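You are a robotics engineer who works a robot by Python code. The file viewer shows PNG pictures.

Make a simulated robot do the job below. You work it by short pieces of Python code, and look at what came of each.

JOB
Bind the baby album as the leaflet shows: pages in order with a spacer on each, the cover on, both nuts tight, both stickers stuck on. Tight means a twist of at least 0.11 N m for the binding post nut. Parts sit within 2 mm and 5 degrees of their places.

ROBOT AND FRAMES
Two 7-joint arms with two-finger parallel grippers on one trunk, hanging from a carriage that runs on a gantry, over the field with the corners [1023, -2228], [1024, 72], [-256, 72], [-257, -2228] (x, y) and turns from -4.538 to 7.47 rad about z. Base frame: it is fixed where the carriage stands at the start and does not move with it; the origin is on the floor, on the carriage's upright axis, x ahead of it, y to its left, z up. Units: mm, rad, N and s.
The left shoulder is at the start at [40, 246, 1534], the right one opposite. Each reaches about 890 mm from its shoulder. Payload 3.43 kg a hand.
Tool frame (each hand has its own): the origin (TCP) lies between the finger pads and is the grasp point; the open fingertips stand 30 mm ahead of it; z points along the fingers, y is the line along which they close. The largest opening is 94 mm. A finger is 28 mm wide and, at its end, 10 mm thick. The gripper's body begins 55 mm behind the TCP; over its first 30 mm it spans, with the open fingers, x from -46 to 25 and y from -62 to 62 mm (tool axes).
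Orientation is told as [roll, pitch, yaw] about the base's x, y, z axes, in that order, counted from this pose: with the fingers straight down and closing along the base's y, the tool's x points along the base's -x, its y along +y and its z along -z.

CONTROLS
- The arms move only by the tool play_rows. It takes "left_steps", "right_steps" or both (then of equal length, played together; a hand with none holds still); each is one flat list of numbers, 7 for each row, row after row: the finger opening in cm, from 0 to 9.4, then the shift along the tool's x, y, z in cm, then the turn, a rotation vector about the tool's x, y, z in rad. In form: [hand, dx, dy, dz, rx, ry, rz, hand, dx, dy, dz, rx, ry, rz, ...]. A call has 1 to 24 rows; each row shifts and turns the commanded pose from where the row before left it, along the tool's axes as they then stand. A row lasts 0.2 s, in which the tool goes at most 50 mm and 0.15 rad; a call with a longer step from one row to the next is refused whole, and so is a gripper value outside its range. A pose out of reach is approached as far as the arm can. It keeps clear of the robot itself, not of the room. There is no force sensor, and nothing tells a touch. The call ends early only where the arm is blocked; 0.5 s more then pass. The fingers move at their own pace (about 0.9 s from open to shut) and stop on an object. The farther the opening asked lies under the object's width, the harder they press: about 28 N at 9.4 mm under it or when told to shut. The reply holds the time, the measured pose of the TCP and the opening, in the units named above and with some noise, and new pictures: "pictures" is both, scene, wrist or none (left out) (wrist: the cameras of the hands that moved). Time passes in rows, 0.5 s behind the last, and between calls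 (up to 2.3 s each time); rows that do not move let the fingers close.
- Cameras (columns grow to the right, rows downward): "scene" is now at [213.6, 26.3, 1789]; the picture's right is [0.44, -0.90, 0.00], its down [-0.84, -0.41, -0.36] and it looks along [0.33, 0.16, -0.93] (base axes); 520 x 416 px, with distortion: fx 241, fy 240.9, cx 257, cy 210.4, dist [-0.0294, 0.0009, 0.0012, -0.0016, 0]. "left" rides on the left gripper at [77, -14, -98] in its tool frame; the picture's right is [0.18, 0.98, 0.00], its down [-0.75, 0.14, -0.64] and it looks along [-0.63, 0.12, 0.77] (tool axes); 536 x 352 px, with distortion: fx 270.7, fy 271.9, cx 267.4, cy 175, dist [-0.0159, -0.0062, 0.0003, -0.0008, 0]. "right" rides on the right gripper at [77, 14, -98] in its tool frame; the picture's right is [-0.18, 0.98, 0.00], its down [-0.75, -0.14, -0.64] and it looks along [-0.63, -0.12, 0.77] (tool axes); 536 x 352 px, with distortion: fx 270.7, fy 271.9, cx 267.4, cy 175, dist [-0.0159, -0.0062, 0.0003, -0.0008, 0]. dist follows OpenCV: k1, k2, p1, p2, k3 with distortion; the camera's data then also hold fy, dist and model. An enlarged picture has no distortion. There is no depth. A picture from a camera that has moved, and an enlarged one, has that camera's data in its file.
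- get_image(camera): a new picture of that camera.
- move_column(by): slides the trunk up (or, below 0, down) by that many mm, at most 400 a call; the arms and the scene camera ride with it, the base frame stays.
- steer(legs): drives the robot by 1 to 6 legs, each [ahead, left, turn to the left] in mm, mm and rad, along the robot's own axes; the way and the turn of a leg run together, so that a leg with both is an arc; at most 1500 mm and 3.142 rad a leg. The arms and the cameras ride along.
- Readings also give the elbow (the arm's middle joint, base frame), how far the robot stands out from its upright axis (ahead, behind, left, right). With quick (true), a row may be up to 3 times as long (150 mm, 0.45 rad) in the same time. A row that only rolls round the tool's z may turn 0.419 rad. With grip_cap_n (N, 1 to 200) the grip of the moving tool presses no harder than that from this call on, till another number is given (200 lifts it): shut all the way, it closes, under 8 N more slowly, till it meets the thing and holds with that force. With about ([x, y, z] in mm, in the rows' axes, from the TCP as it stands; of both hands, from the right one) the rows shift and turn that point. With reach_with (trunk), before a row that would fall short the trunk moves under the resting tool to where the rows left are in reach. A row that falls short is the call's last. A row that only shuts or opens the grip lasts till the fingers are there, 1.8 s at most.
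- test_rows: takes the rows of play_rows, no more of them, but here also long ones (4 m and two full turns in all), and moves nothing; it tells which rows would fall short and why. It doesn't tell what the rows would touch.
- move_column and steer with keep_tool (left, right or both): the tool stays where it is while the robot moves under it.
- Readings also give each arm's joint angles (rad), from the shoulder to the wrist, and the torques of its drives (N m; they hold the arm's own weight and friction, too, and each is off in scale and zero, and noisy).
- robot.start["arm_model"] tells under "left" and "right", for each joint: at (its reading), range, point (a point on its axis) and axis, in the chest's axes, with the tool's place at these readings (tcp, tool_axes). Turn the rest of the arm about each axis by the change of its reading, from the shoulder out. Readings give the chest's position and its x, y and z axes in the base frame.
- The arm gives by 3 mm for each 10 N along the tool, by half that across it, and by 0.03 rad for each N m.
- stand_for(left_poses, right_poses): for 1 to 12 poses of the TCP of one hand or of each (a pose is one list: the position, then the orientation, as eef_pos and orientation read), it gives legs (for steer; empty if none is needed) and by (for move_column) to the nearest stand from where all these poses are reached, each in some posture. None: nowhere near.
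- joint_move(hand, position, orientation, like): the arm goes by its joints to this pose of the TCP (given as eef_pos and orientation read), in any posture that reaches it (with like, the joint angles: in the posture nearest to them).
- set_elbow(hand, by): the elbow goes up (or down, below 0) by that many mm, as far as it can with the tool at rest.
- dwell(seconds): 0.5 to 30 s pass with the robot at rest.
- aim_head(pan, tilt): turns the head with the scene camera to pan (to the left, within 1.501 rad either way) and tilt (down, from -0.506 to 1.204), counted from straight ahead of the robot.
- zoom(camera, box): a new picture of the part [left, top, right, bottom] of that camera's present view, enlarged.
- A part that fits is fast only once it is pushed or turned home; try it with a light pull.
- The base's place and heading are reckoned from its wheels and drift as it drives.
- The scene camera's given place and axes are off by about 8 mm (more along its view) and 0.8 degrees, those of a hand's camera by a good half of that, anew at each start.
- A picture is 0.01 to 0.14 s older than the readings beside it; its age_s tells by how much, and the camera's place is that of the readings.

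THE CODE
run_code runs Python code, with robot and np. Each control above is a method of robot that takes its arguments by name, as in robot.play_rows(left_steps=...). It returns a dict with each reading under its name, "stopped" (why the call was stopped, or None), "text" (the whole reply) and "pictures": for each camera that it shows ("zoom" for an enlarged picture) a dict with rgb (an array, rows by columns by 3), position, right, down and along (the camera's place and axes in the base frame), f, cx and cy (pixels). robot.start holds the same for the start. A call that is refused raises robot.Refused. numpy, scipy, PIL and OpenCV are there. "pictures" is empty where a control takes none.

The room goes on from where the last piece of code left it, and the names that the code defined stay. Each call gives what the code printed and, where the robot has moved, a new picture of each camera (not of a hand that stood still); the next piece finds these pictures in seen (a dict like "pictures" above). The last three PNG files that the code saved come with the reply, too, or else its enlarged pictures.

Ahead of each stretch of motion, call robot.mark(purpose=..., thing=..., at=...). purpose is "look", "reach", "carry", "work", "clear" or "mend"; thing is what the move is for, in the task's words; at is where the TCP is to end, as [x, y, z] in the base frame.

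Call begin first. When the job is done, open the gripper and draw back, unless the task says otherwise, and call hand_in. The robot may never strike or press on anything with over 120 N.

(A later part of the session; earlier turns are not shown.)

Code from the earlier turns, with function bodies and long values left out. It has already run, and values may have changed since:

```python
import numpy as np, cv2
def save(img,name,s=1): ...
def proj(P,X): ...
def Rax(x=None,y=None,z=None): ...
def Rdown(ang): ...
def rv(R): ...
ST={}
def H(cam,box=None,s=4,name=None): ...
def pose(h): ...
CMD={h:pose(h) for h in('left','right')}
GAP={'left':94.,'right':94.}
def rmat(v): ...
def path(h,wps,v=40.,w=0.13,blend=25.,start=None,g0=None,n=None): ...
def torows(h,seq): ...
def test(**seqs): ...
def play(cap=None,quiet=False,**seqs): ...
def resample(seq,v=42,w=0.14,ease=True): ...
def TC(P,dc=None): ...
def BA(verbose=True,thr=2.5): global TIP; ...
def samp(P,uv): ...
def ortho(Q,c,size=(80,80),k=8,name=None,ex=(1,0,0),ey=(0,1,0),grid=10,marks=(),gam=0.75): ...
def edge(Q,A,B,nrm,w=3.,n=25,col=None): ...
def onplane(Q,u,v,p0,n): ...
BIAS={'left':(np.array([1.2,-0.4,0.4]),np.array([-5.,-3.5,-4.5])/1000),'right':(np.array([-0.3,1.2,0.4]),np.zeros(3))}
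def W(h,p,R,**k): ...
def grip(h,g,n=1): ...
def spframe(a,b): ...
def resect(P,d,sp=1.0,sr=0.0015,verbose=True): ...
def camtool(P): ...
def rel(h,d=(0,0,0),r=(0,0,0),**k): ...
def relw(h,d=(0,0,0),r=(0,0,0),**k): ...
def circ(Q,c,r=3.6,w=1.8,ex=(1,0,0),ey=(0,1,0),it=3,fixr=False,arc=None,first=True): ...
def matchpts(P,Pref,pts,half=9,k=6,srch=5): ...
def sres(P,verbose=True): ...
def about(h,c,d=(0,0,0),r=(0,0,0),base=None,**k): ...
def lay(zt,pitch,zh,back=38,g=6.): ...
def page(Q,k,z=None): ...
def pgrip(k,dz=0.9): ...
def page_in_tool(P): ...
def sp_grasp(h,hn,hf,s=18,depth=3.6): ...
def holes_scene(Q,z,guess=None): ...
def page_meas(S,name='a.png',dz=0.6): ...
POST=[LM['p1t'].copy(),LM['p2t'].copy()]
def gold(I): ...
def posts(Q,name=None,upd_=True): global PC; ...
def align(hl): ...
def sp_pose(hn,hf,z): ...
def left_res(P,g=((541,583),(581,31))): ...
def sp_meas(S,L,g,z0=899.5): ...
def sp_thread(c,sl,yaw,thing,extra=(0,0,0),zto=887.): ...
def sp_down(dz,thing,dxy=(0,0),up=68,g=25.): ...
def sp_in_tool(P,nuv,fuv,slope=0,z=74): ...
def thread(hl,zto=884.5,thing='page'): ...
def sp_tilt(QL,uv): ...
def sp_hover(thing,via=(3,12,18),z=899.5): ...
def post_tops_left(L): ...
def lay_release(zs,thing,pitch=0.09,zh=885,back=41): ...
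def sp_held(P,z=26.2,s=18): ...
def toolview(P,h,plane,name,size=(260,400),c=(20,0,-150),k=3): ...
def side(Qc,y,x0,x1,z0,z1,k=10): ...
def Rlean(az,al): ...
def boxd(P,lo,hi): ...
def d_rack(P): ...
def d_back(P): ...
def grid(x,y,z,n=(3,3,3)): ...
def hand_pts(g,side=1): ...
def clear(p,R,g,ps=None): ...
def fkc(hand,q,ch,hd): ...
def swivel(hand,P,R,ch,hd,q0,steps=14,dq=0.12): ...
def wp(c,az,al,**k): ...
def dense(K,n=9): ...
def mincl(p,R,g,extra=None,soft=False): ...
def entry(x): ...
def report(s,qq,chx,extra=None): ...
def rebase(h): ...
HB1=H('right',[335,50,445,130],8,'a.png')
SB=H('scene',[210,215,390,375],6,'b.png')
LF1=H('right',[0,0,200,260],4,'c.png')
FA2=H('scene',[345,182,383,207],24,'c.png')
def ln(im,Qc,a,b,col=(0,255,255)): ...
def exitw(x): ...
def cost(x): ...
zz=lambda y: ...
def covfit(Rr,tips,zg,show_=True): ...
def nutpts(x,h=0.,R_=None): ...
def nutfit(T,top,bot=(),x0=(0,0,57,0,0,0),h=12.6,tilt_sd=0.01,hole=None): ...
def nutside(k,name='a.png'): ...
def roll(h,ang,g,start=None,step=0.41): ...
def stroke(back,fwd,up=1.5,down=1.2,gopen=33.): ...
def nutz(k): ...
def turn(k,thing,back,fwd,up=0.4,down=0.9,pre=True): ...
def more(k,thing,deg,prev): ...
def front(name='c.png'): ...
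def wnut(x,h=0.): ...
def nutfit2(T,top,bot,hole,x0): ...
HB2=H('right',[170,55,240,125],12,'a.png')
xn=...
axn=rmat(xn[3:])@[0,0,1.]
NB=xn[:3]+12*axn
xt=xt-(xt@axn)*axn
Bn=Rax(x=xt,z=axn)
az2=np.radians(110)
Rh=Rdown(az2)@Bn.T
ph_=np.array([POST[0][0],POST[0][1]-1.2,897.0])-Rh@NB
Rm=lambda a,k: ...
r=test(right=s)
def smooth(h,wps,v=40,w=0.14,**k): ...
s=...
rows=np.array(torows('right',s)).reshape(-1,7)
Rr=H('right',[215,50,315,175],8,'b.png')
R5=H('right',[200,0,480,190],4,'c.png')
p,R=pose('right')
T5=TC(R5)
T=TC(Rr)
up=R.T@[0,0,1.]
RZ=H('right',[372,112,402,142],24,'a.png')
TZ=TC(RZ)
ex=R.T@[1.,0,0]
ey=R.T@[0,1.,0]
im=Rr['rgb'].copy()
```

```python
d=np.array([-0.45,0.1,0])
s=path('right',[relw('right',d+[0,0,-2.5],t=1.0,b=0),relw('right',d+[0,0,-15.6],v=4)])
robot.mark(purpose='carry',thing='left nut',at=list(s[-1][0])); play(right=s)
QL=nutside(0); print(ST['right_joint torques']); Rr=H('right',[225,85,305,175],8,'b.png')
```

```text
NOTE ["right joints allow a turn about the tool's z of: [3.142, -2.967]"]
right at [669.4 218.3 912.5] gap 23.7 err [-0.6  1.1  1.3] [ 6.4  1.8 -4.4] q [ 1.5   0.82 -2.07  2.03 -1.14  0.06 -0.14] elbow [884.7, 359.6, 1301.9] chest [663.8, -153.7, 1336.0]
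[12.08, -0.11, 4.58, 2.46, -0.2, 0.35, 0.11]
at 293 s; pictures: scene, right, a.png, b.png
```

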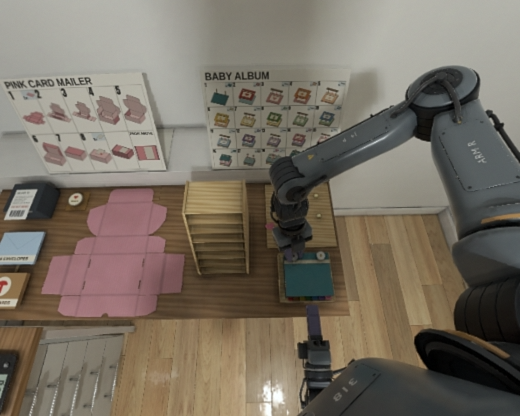

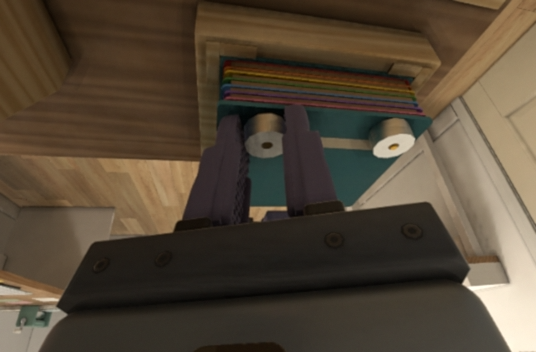

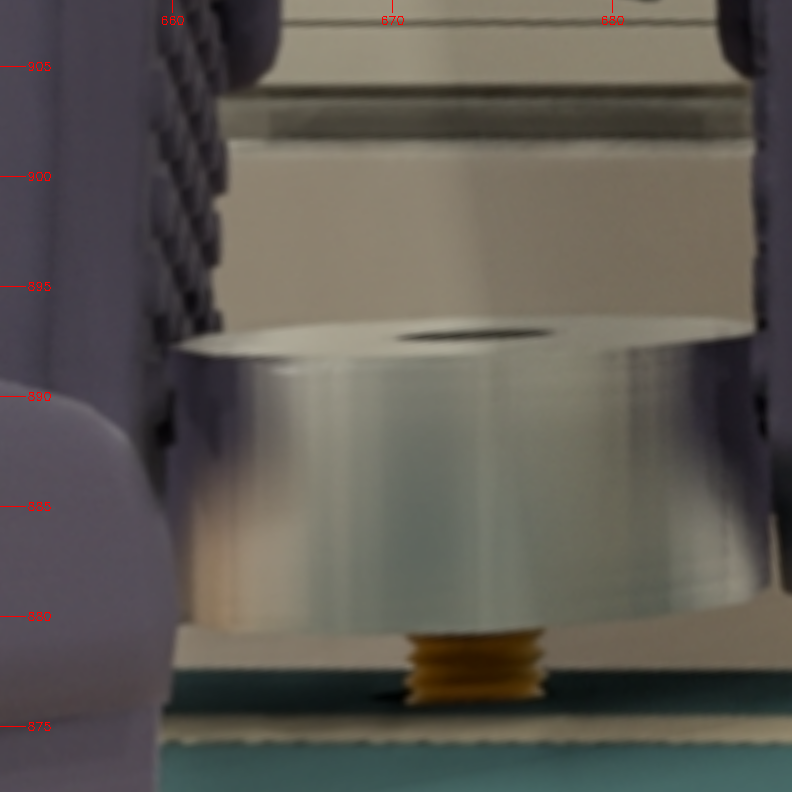

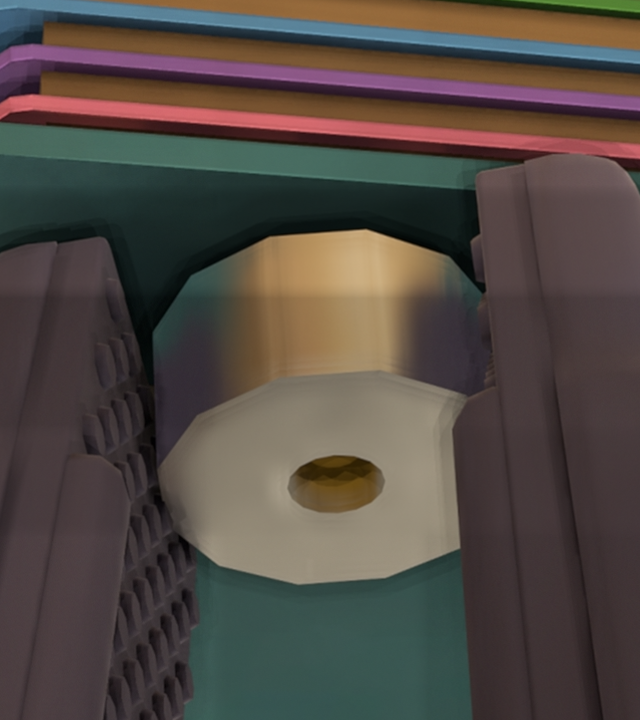

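```python
p,R=CMD['right']; topc=p+R@xn[:3]+[0,0,0.3]
Rv=rmat(-np.array([0.004,0.004,0]))@Rdown(np.radians(112)); pv=topc-Rv@[0.1,0.1,20.7]
s=[(p,R,36.)]+path('right',[dict(p=pv,R=Rv,g=36,w=0.14)],start=(p,R),g0=36.)
s+=roll('right',-np.radians(158),36.,start=s[-1][:2])
print([min((a+b@[x_,y_,30])[2] for x_ in(-14,14) for y_ in(-28,28)).round(1) for a,b,_ in s[:6]])
r=test(right=s)
if 'short' not in r['text']:
    robot.mark(purpose='work',thing='left nut',at=list(pv)); play(right=s)
    Rr=H('right',[225,85,305,175],10,'b.png'); QL=nutside(0); T=TC(Rr)
    for z in(20.2,20.7,21.2): print(z,circ(T,onplane(T,*proj(T,np.array([0,0,20.7])),[0,0,z],[0,0,1.]),r=3.3,w=2.2))
```

```text
[np.float64(878.0), np.float64(878.7), np.float64(880.2), np.float64(882.2), np.float64(883.3), np.float64(883.4)]
13 rows: every row is in reach
NOTE ["right joints allow a turn about the tool's z of: [5.76, -0.349]"]
right at [674.4 209.3 914.3] gap 35.6 err [0.7 2.  0.8] [ 7.   6.  -0.8] q [ 1.56  0.81 -2.2   2.28 -1.07 -0.4  -2.72] elbow [876.1, 359.3, 1313.3] chest [664.1, -153.7, 1335.1]
20.2 (array([ 0.424,  0.848, 20.2  ]), 3.33, 0.0)
20.7 (array([ 0.101,  0.788, 20.7  ]), 3.34, 0.0)
21.2 (array([-0.221,  0.726, 21.2  ]), 3.36, 0.0)
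at 297 s; pictures: scene, right, b.png, a.png
```

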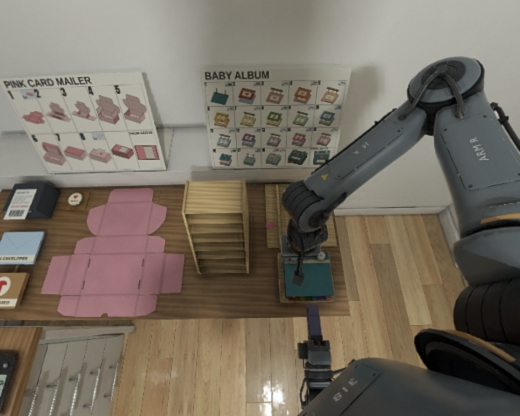

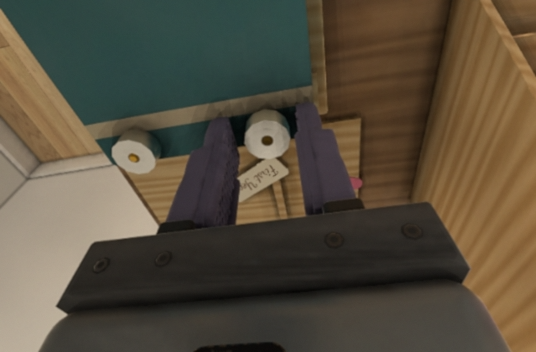

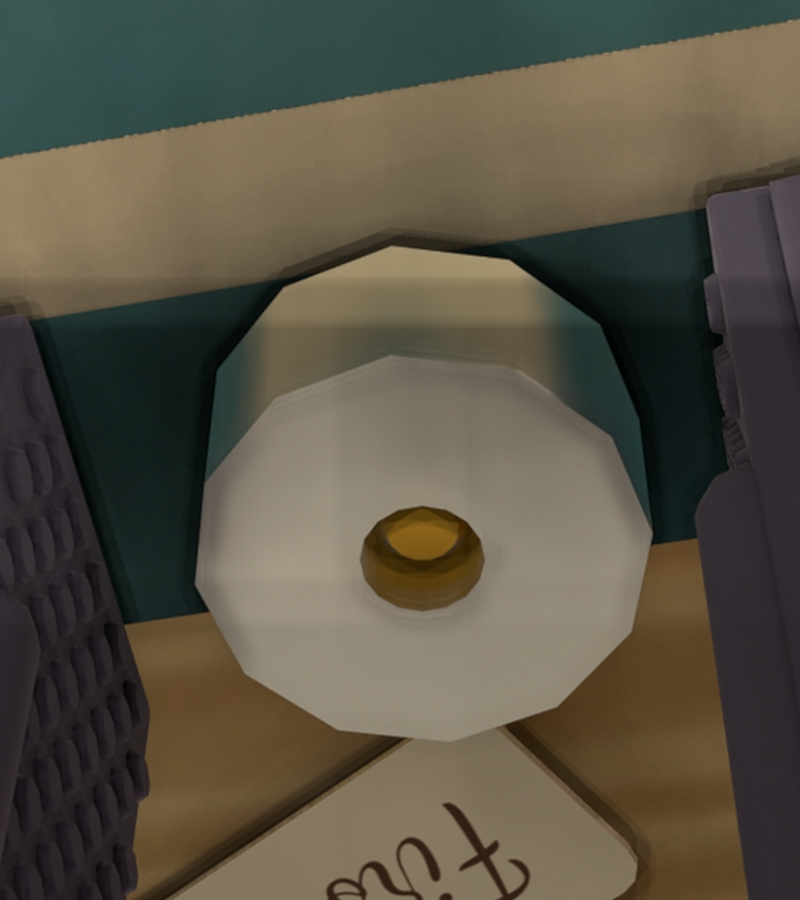

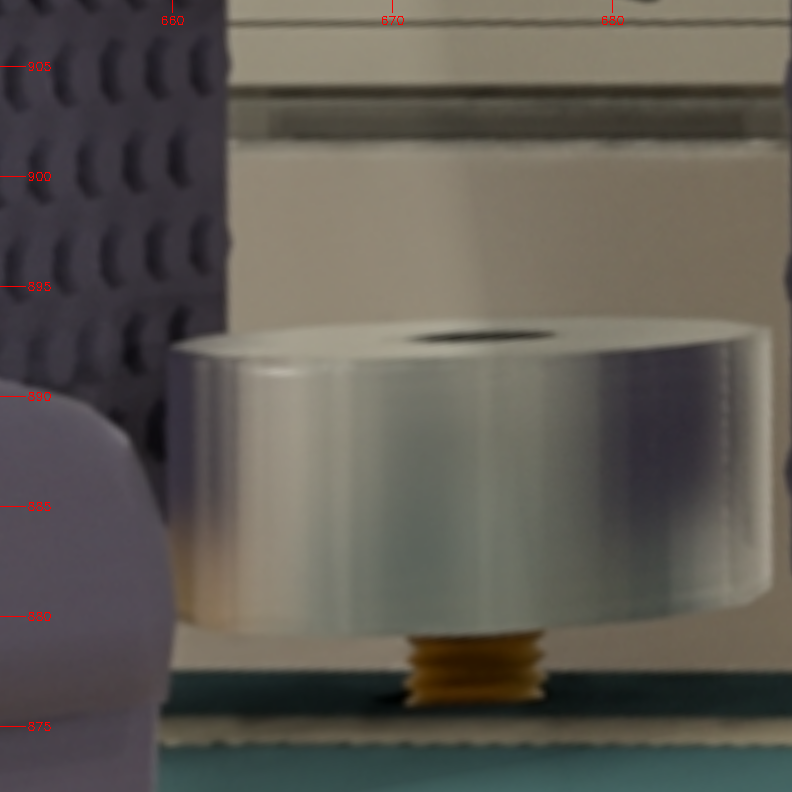

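```python
p,R=CMD['right']; p=p+R@[0,0.55,0]
s=[(p,R,32.),(p,R,0.),(p-[0,0,1.6],R@rmat([0,0,0.14]),0.)]
a=np.radians(319)-0.14; n=int(np.ceil(a/0.415+0.5)); w=np.ones(n); w[-1]=.5
s+=[(s[2][0],s[2][1]@rmat([0,0,a*t]),0.) for t in np.cumsum(w)/w.sum()]
r=test(right=s)
if 'short' not in r['text']:
    robot.mark(purpose='work',thing='left nut',at=list(s[-1][0])); play(right=s); print(ST['right_joint torques'])
    QL=nutside(0); R1_=H('right',[225,85,305,175],7,'b.png')
```

```text
17 rows: every row is in reach
NOTE ["right joints allow a turn about the tool's z of: [0.175, -5.934]"]
right at [671.8 210.6 913.3] gap 22.4 err [-1.3  3.3  1.4] [ 1.1  2.8 -3.4] q [ 1.28  0.9  -1.84  2.26 -1.29 -0.45  2.8 ] elbow [911.3, 346.7, 1260.5] chest [664.1, -153.7, 1335.1]
[10.1, 1.27, 3.76, 3.42, -0.15, -0.02, 0.18]
at 301 s; pictures: scene, right, a.png, b.png
```

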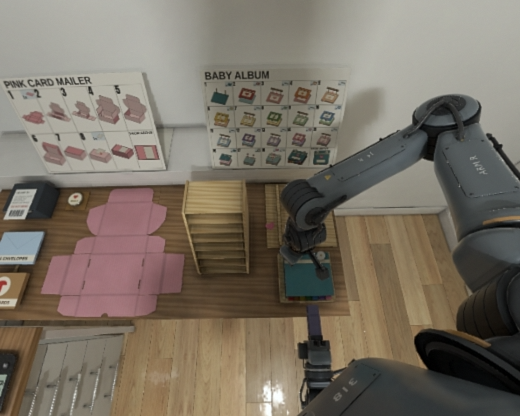

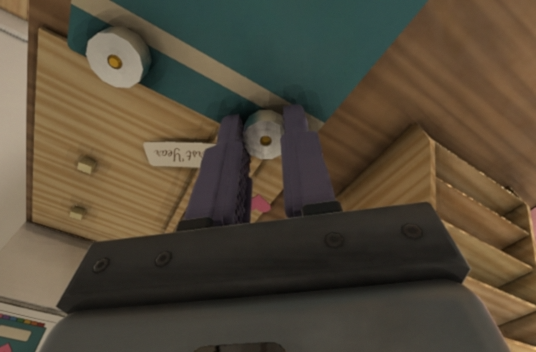

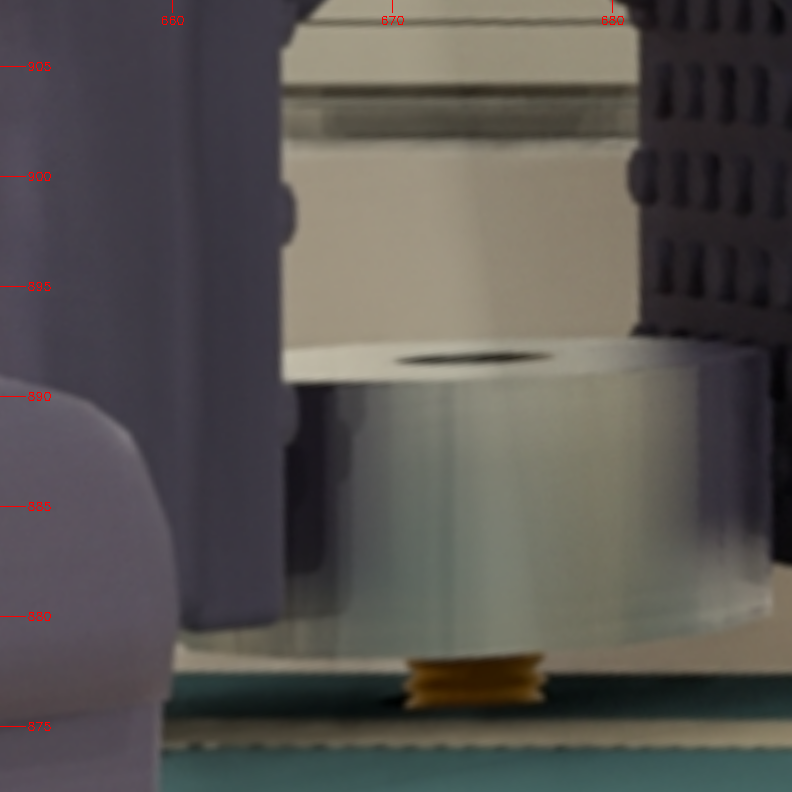

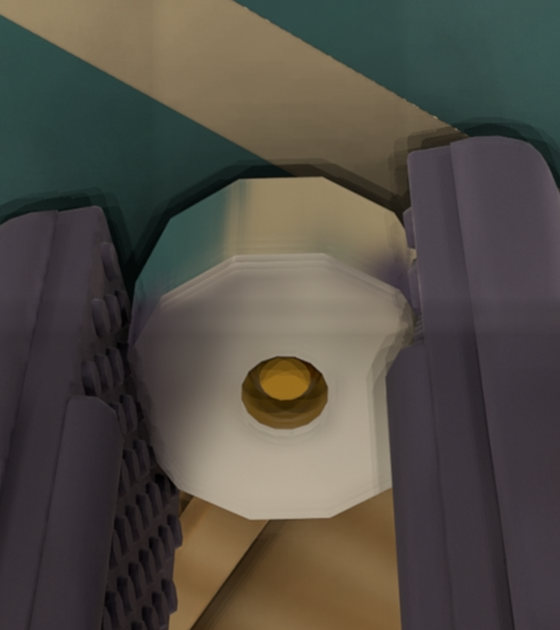

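```python
def cycle(thing,back,fwd,up,down):
    s1,s2=stroke(np.radians(back),np.radians(fwd),up=up,down=down); s1=s1[:-1]+[s1[-2],s1[-1]]
    robot.mark(purpose='work',thing=thing,at=list(s2[-1][0])); r=play(right=s1,quiet=True)
    if r['stopped']: return False
    r=play(right=s2,quiet=True); print('q7',ST['right_joint angles'][6],'torque',ST['right_joint torques'][6],'gap',ST['right_finger_gap']); return not r['stopped']
if cycle('left nut',322,322,1.0,0.9) and cycle('left nut',322,322,0.5,0.9):
    RB=turn(0,'left nut',322,322,up=0.2,down=0.9)
```

```text
NOTE ["right joints allow a turn about the tool's z of: [5.76, -0.175]"]
NOTE ["right joints allow a turn about the tool's z of: [0.175, -5.934]"]
q7 2.8 torque 0.17 gap 22.1
NOTE ["right joints allow a turn about the tool's z of: [5.76, -0.175]"]
NOTE ["right joints allow a turn about the tool's z of: [0.175, -5.934]"]
q7 2.791 torque 0.13 gap 22.1
NOTE ["right joints allow a turn about the tool's z of: [5.76, -0.175]"]
gap 22.2 q7 -2.773 [11.9, 0.01, 4.5, 3.31, 0.2, -0.06, 0.17]
NOTE ["right joints allow a turn about the tool's z of: [0.175, -5.934]"]
right at [672.5 209.5 911.5] gap 22.1 err [-0.6  2.2  0.6] [ 6.8  3.8 -2.4] q [ 1.25  0.9  -1.82  2.25 -1.29 -0.47  2.79] elbow [913.1, 346.3, 1253.2] chest [664.6, -153.7, 1336.9]
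[10.95, 1.58, 3.95, 5.46, -0.16, 0.13, 0.23]
at 326 s; pictures: scene, a.png, b.png
```

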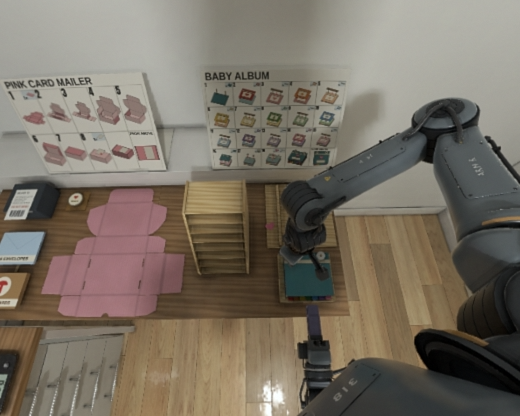

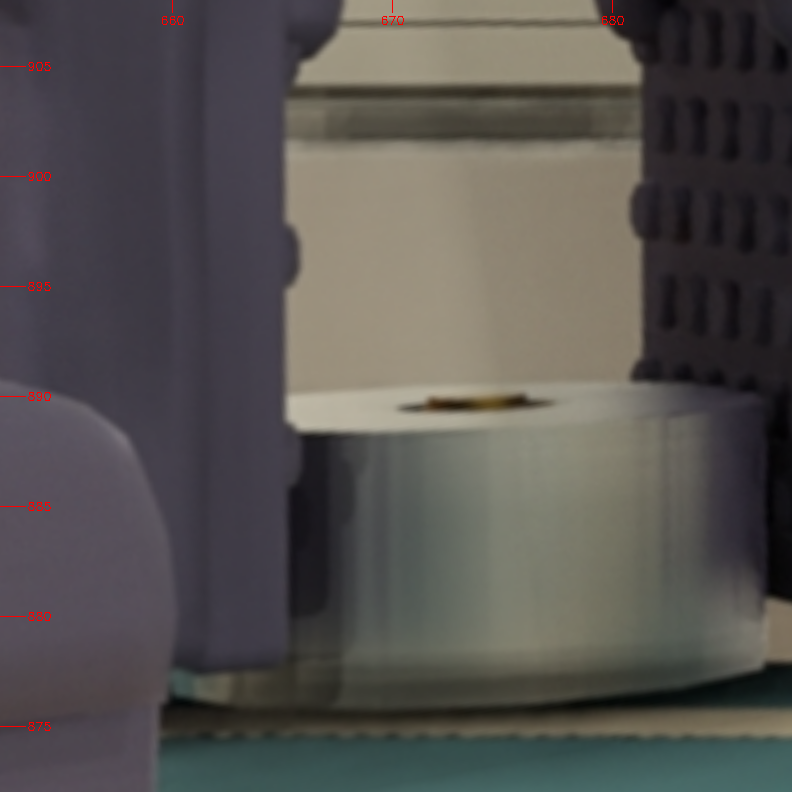

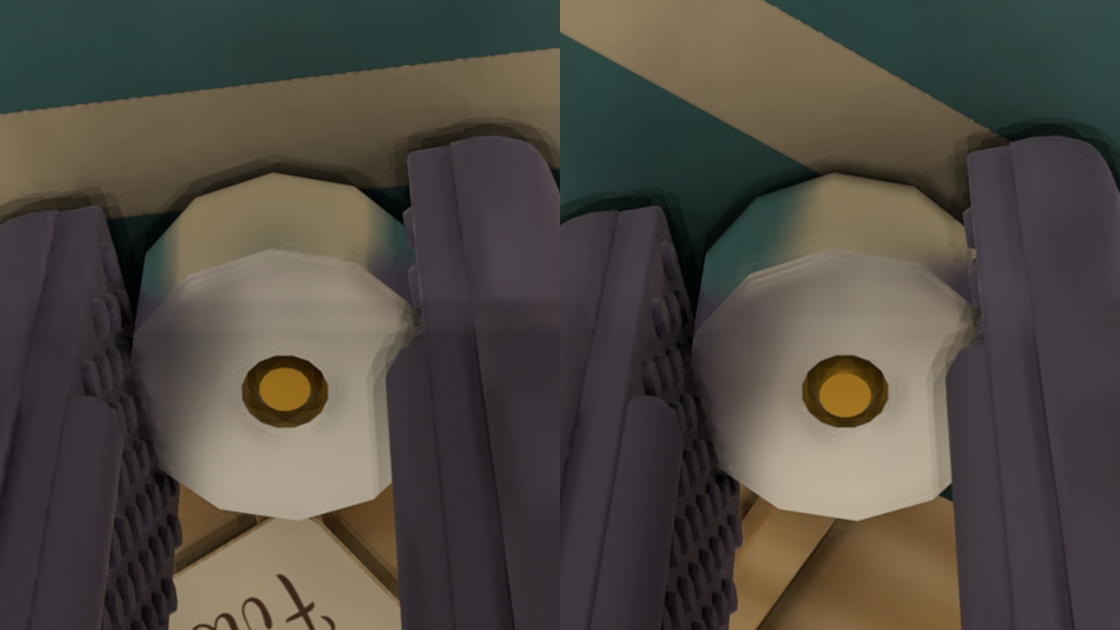

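```python
RB=turn(0,'left nut',322,265,up=0.3,down=1.2); front();
```

```text
NOTE ["right joints allow a turn about the tool's z of: [5.76, -0.175]"]
gap 22.2 q7 -2.779 [11.28, 0.33, 4.04, 3.56, 0.12, 0.0, 0.2]
NOTE ["right joints allow a turn about the tool's z of: [1.222, -4.887]"]
right at [672.  209.5 911.2] gap 22.1 err [-1.1  2.2  1.2] [ 4.7 -0.9  1. ] q [ 1.3   0.89 -1.88  2.25 -1.26 -0.46  1.8 ] elbow [907.2, 349.2, 1265.0] chest [664.6, -153.9, 1336.7]
[11.01, 1.7, 4.26, 3.51, -0.31, -0.4, 0.38]
cover front underside 877.34 0.01
at 334 s; pictures: scene, right, a.png, b.png
```

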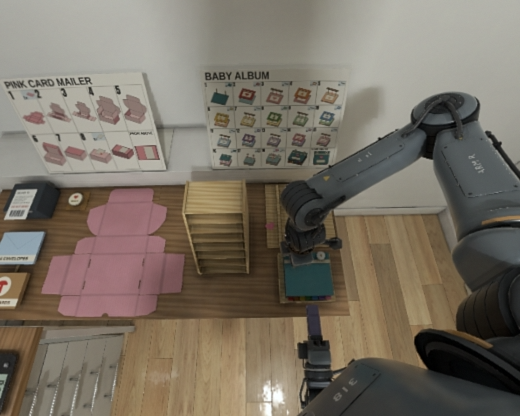

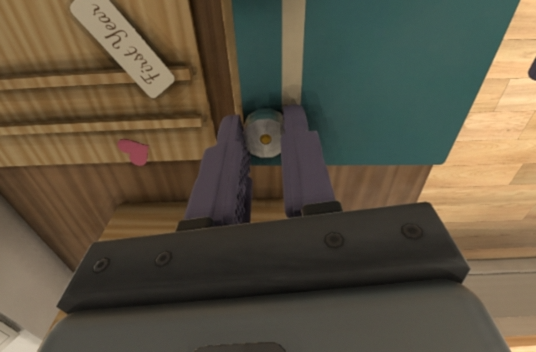

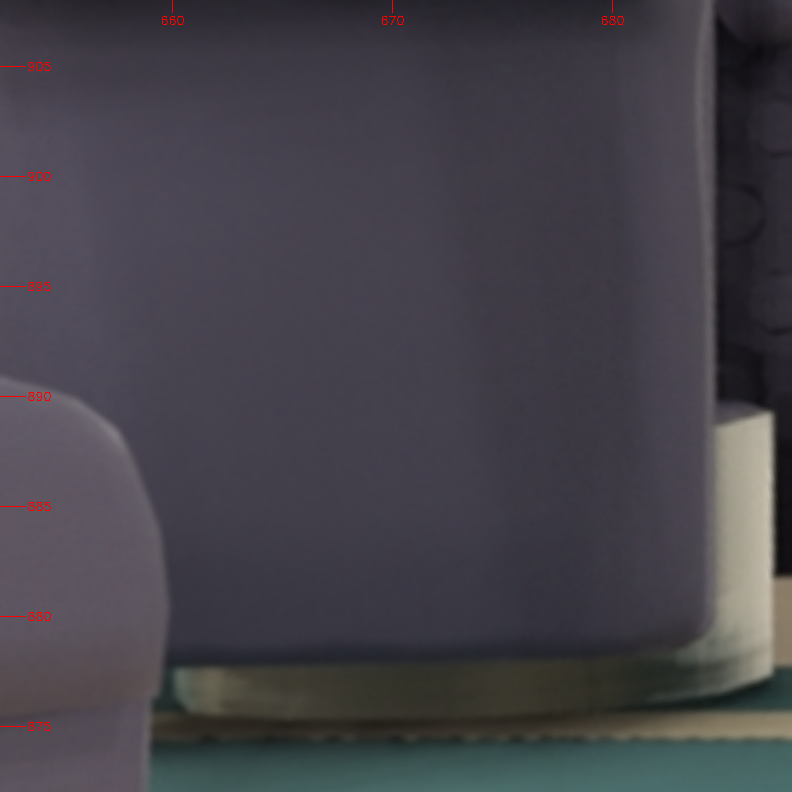

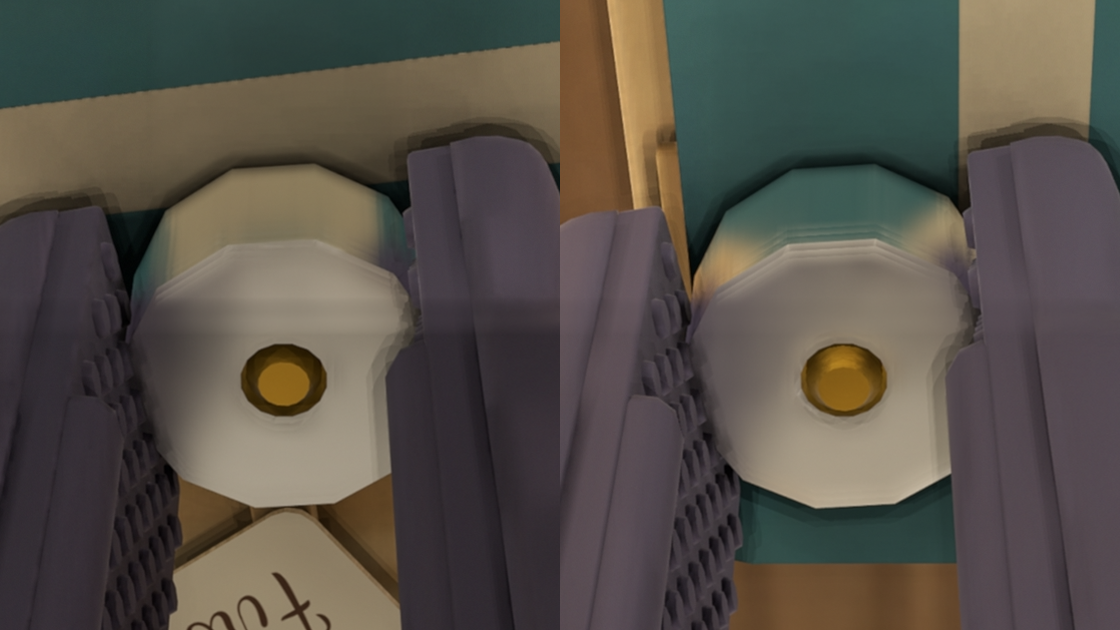

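```python
RB2=more(0,'left nut',35,RB[1]); front();
```

```text
NOTE ["right joints allow a turn about the tool's z of: [0.524, -5.411]"]
right at [672.6 209.7 911.1] gap 22.5 err [-0.5  2.4  1.1] [8.5 1.7 4.7] q [ 1.29  0.89 -1.86  2.26 -1.28 -0.46  2.41] elbow [908.8, 347.5, 1259.4] chest [664.7, -153.5, 1333.8]
[11.25, 1.08, 4.53, 4.32, 0.89, -0.17, 0.41]
cover front underside 877.24 0.01
at 335 s; pictures: scene, right, a.png, b.png
```

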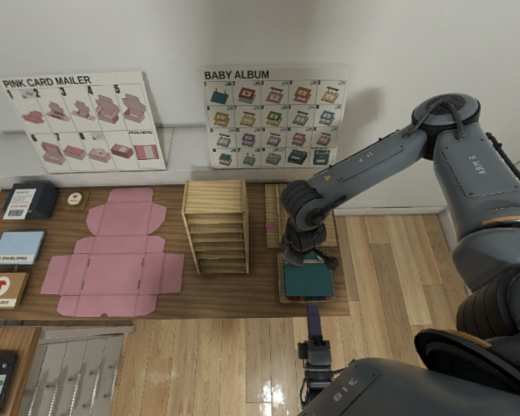

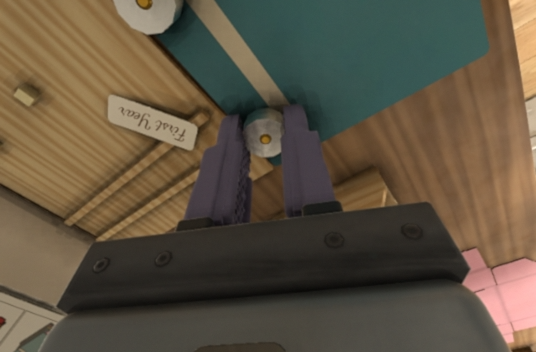

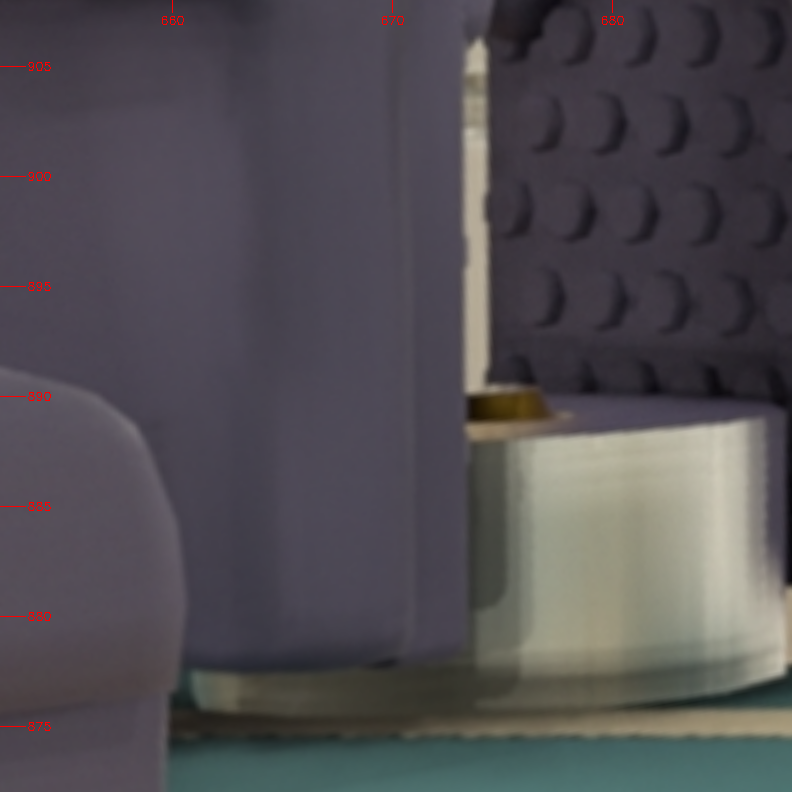

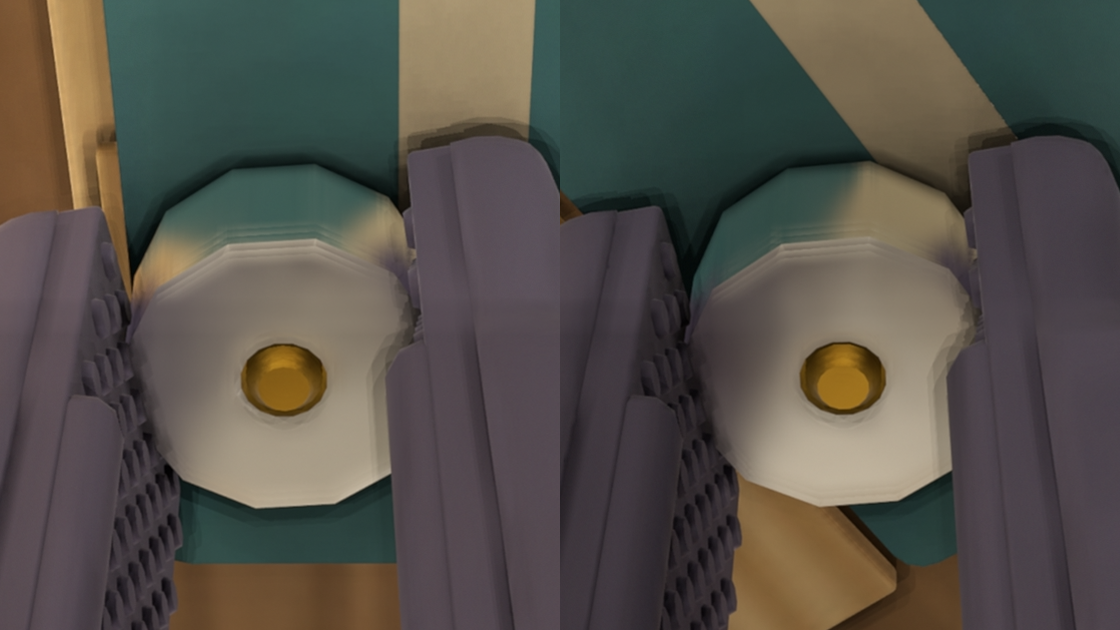

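```python
RB3=more(0,'left nut',18,RB2); front();
```

```text
NOTE ["right joints allow a turn about the tool's z of: [0.175, -5.76]"]
right at [672.6 209.6 910.6] gap 23.2 err [-0.5  2.3  0.6] [8.9 6.1 5.8] q [ 1.26  0.9  -1.83  2.26 -1.29 -0.47  2.72] elbow [912.1, 346.8, 1256.0] chest [664.7, -153.2, 1334.1]
[9.96, 1.0, 5.01, 5.0, 0.76, 0.34, 0.59]
cover front underside 876.94 0.01
at 336 s; pictures: scene, right, a.png, b.png
```

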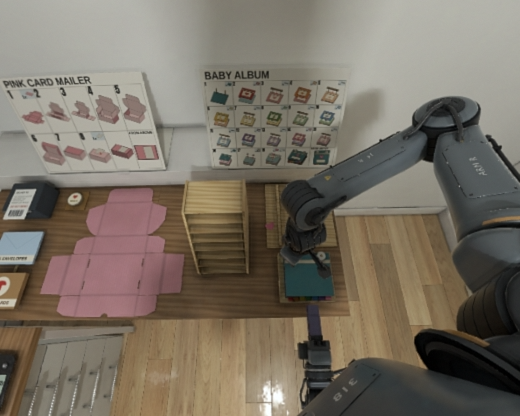

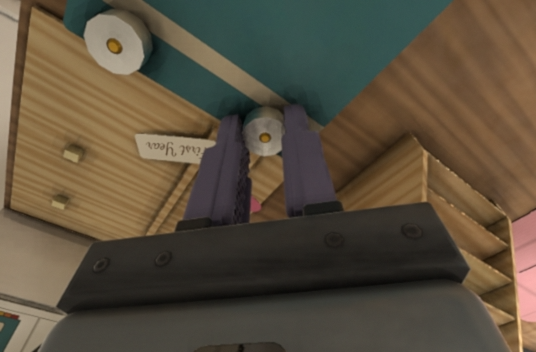

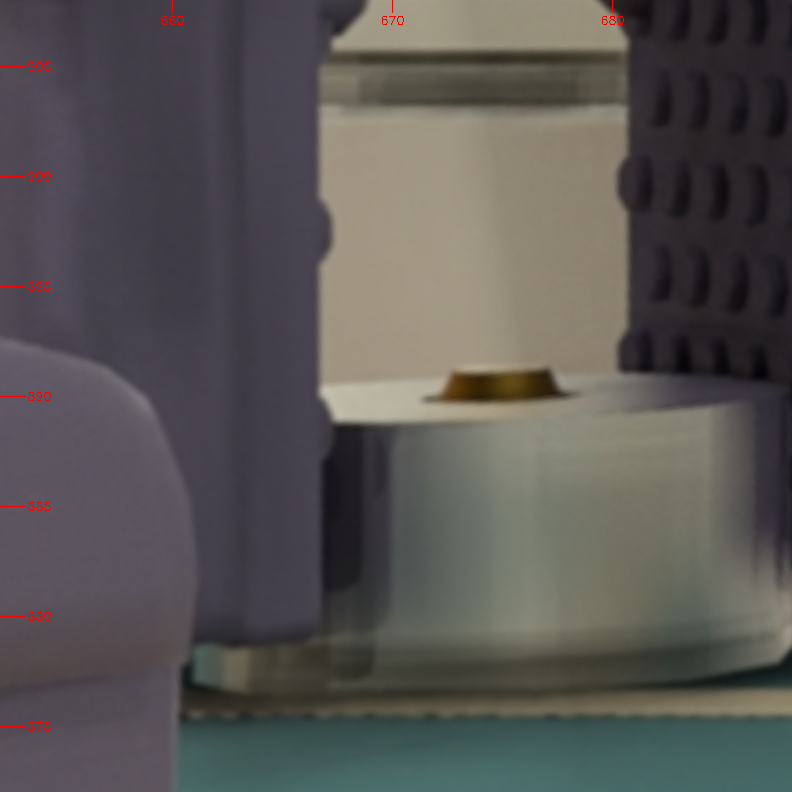

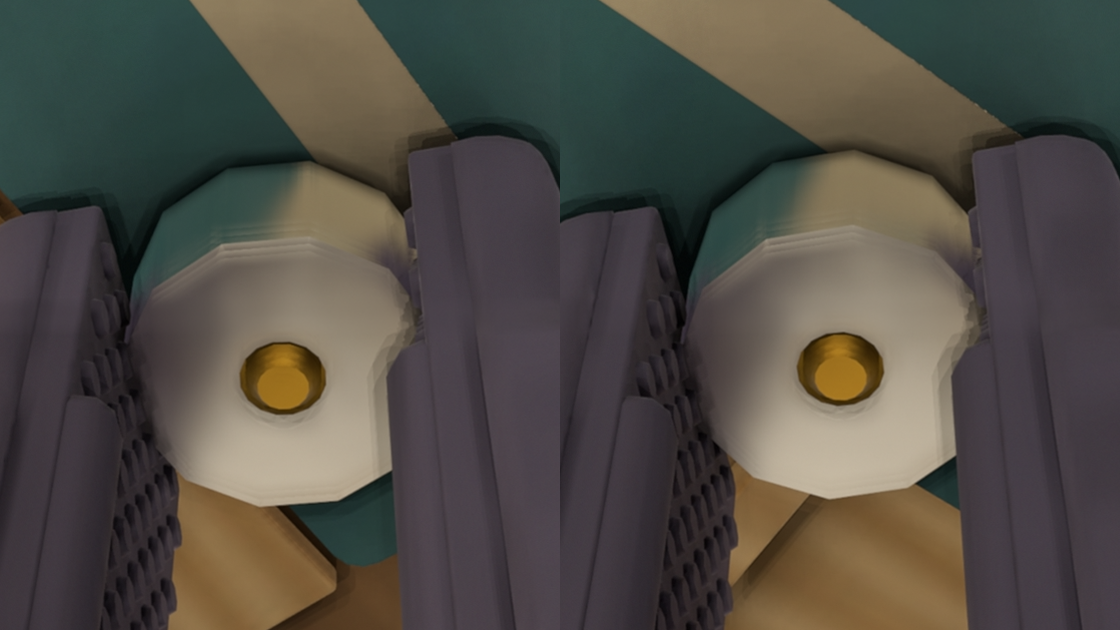

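```python
import inspect,time
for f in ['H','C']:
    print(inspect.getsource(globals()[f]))
print(type(FA2), FA2['rgb'].shape if isinstance(FA2,dict) else FA2.shape)
g=lambda X: X['rgb'] if isinstance(X,dict) else X
save(g(FA2),'a.png',1.3); save(g(HB1),'b.png'); save(g(HB2),'c.png')
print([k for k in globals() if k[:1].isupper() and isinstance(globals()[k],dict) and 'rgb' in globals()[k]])
```

```text
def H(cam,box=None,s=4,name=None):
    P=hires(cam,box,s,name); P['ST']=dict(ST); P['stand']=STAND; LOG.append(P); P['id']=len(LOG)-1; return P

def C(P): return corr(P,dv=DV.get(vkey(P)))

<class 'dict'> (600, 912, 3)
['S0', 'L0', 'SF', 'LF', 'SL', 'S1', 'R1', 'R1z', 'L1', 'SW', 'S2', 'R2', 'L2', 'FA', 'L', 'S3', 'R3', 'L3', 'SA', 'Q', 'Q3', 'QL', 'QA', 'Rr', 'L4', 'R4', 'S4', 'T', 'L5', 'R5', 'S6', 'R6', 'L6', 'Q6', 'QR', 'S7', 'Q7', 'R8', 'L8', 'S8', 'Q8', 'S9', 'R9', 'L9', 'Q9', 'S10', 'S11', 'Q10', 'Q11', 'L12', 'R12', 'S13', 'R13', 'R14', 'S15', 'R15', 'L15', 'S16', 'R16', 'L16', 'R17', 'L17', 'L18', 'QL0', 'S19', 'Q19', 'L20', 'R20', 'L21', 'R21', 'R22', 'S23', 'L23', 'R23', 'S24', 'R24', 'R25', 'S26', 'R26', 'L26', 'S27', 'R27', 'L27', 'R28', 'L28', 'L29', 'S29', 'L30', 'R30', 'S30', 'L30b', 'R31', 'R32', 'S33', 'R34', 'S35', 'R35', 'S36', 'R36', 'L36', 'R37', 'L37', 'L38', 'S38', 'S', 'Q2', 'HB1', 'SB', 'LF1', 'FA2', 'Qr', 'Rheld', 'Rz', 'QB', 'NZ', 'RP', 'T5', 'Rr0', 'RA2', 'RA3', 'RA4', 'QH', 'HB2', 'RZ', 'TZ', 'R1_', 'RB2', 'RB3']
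at 336 s; pictures: a.png, b.png, c.png
```

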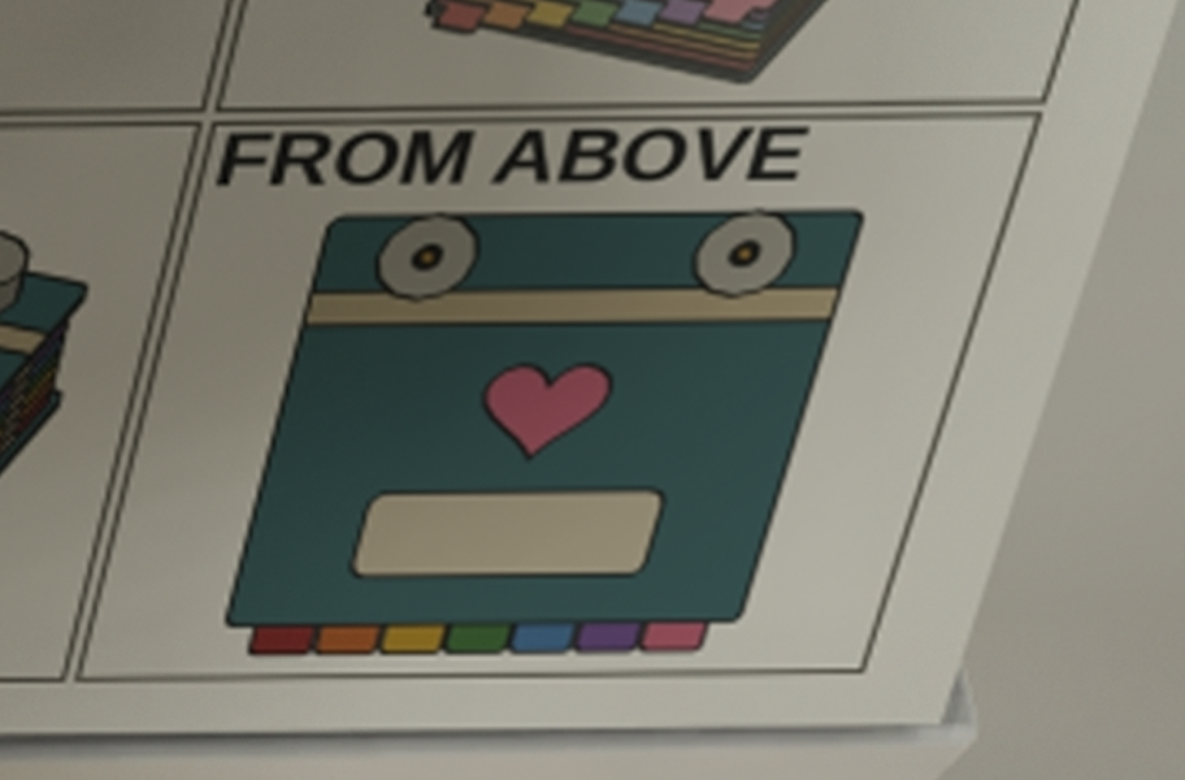

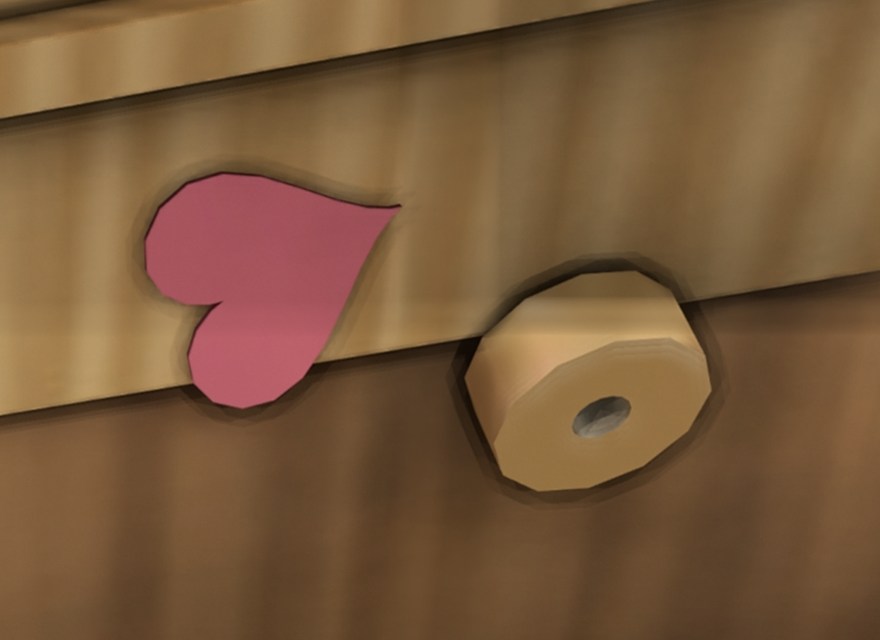

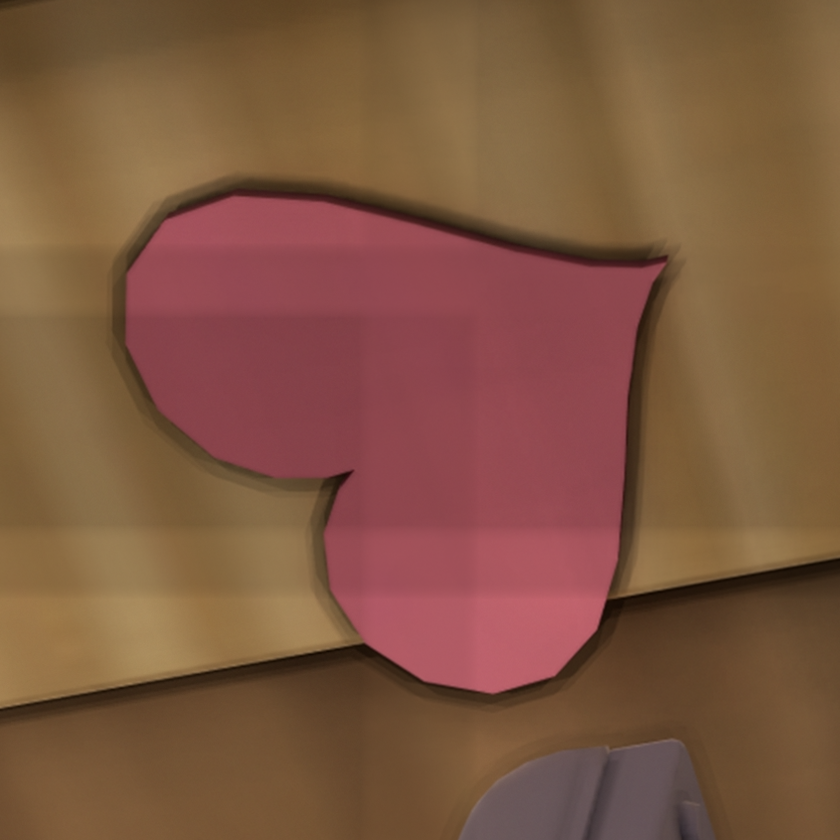

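```python
print({k:globals()[k]['rgb'].shape for k in ['LF','LF1','SF','SL','FA','SB']})
save(LF1['rgb'],'a.png'); save(SB['rgb'],'b.png')
S=H('scene',[0,0,520,416],2.5); save(S['rgb'],'c.png')
```

```text
{'LF': (1080, 1380, 3), 'LF1': (1040, 800, 3), 'SF': (1248, 1560, 3), 'SL': (1144, 840, 3), 'FA': (720, 768, 3), 'SB': (960, 1080, 3)}
at 336 s; pictures: a.png, b.png, c.png
```

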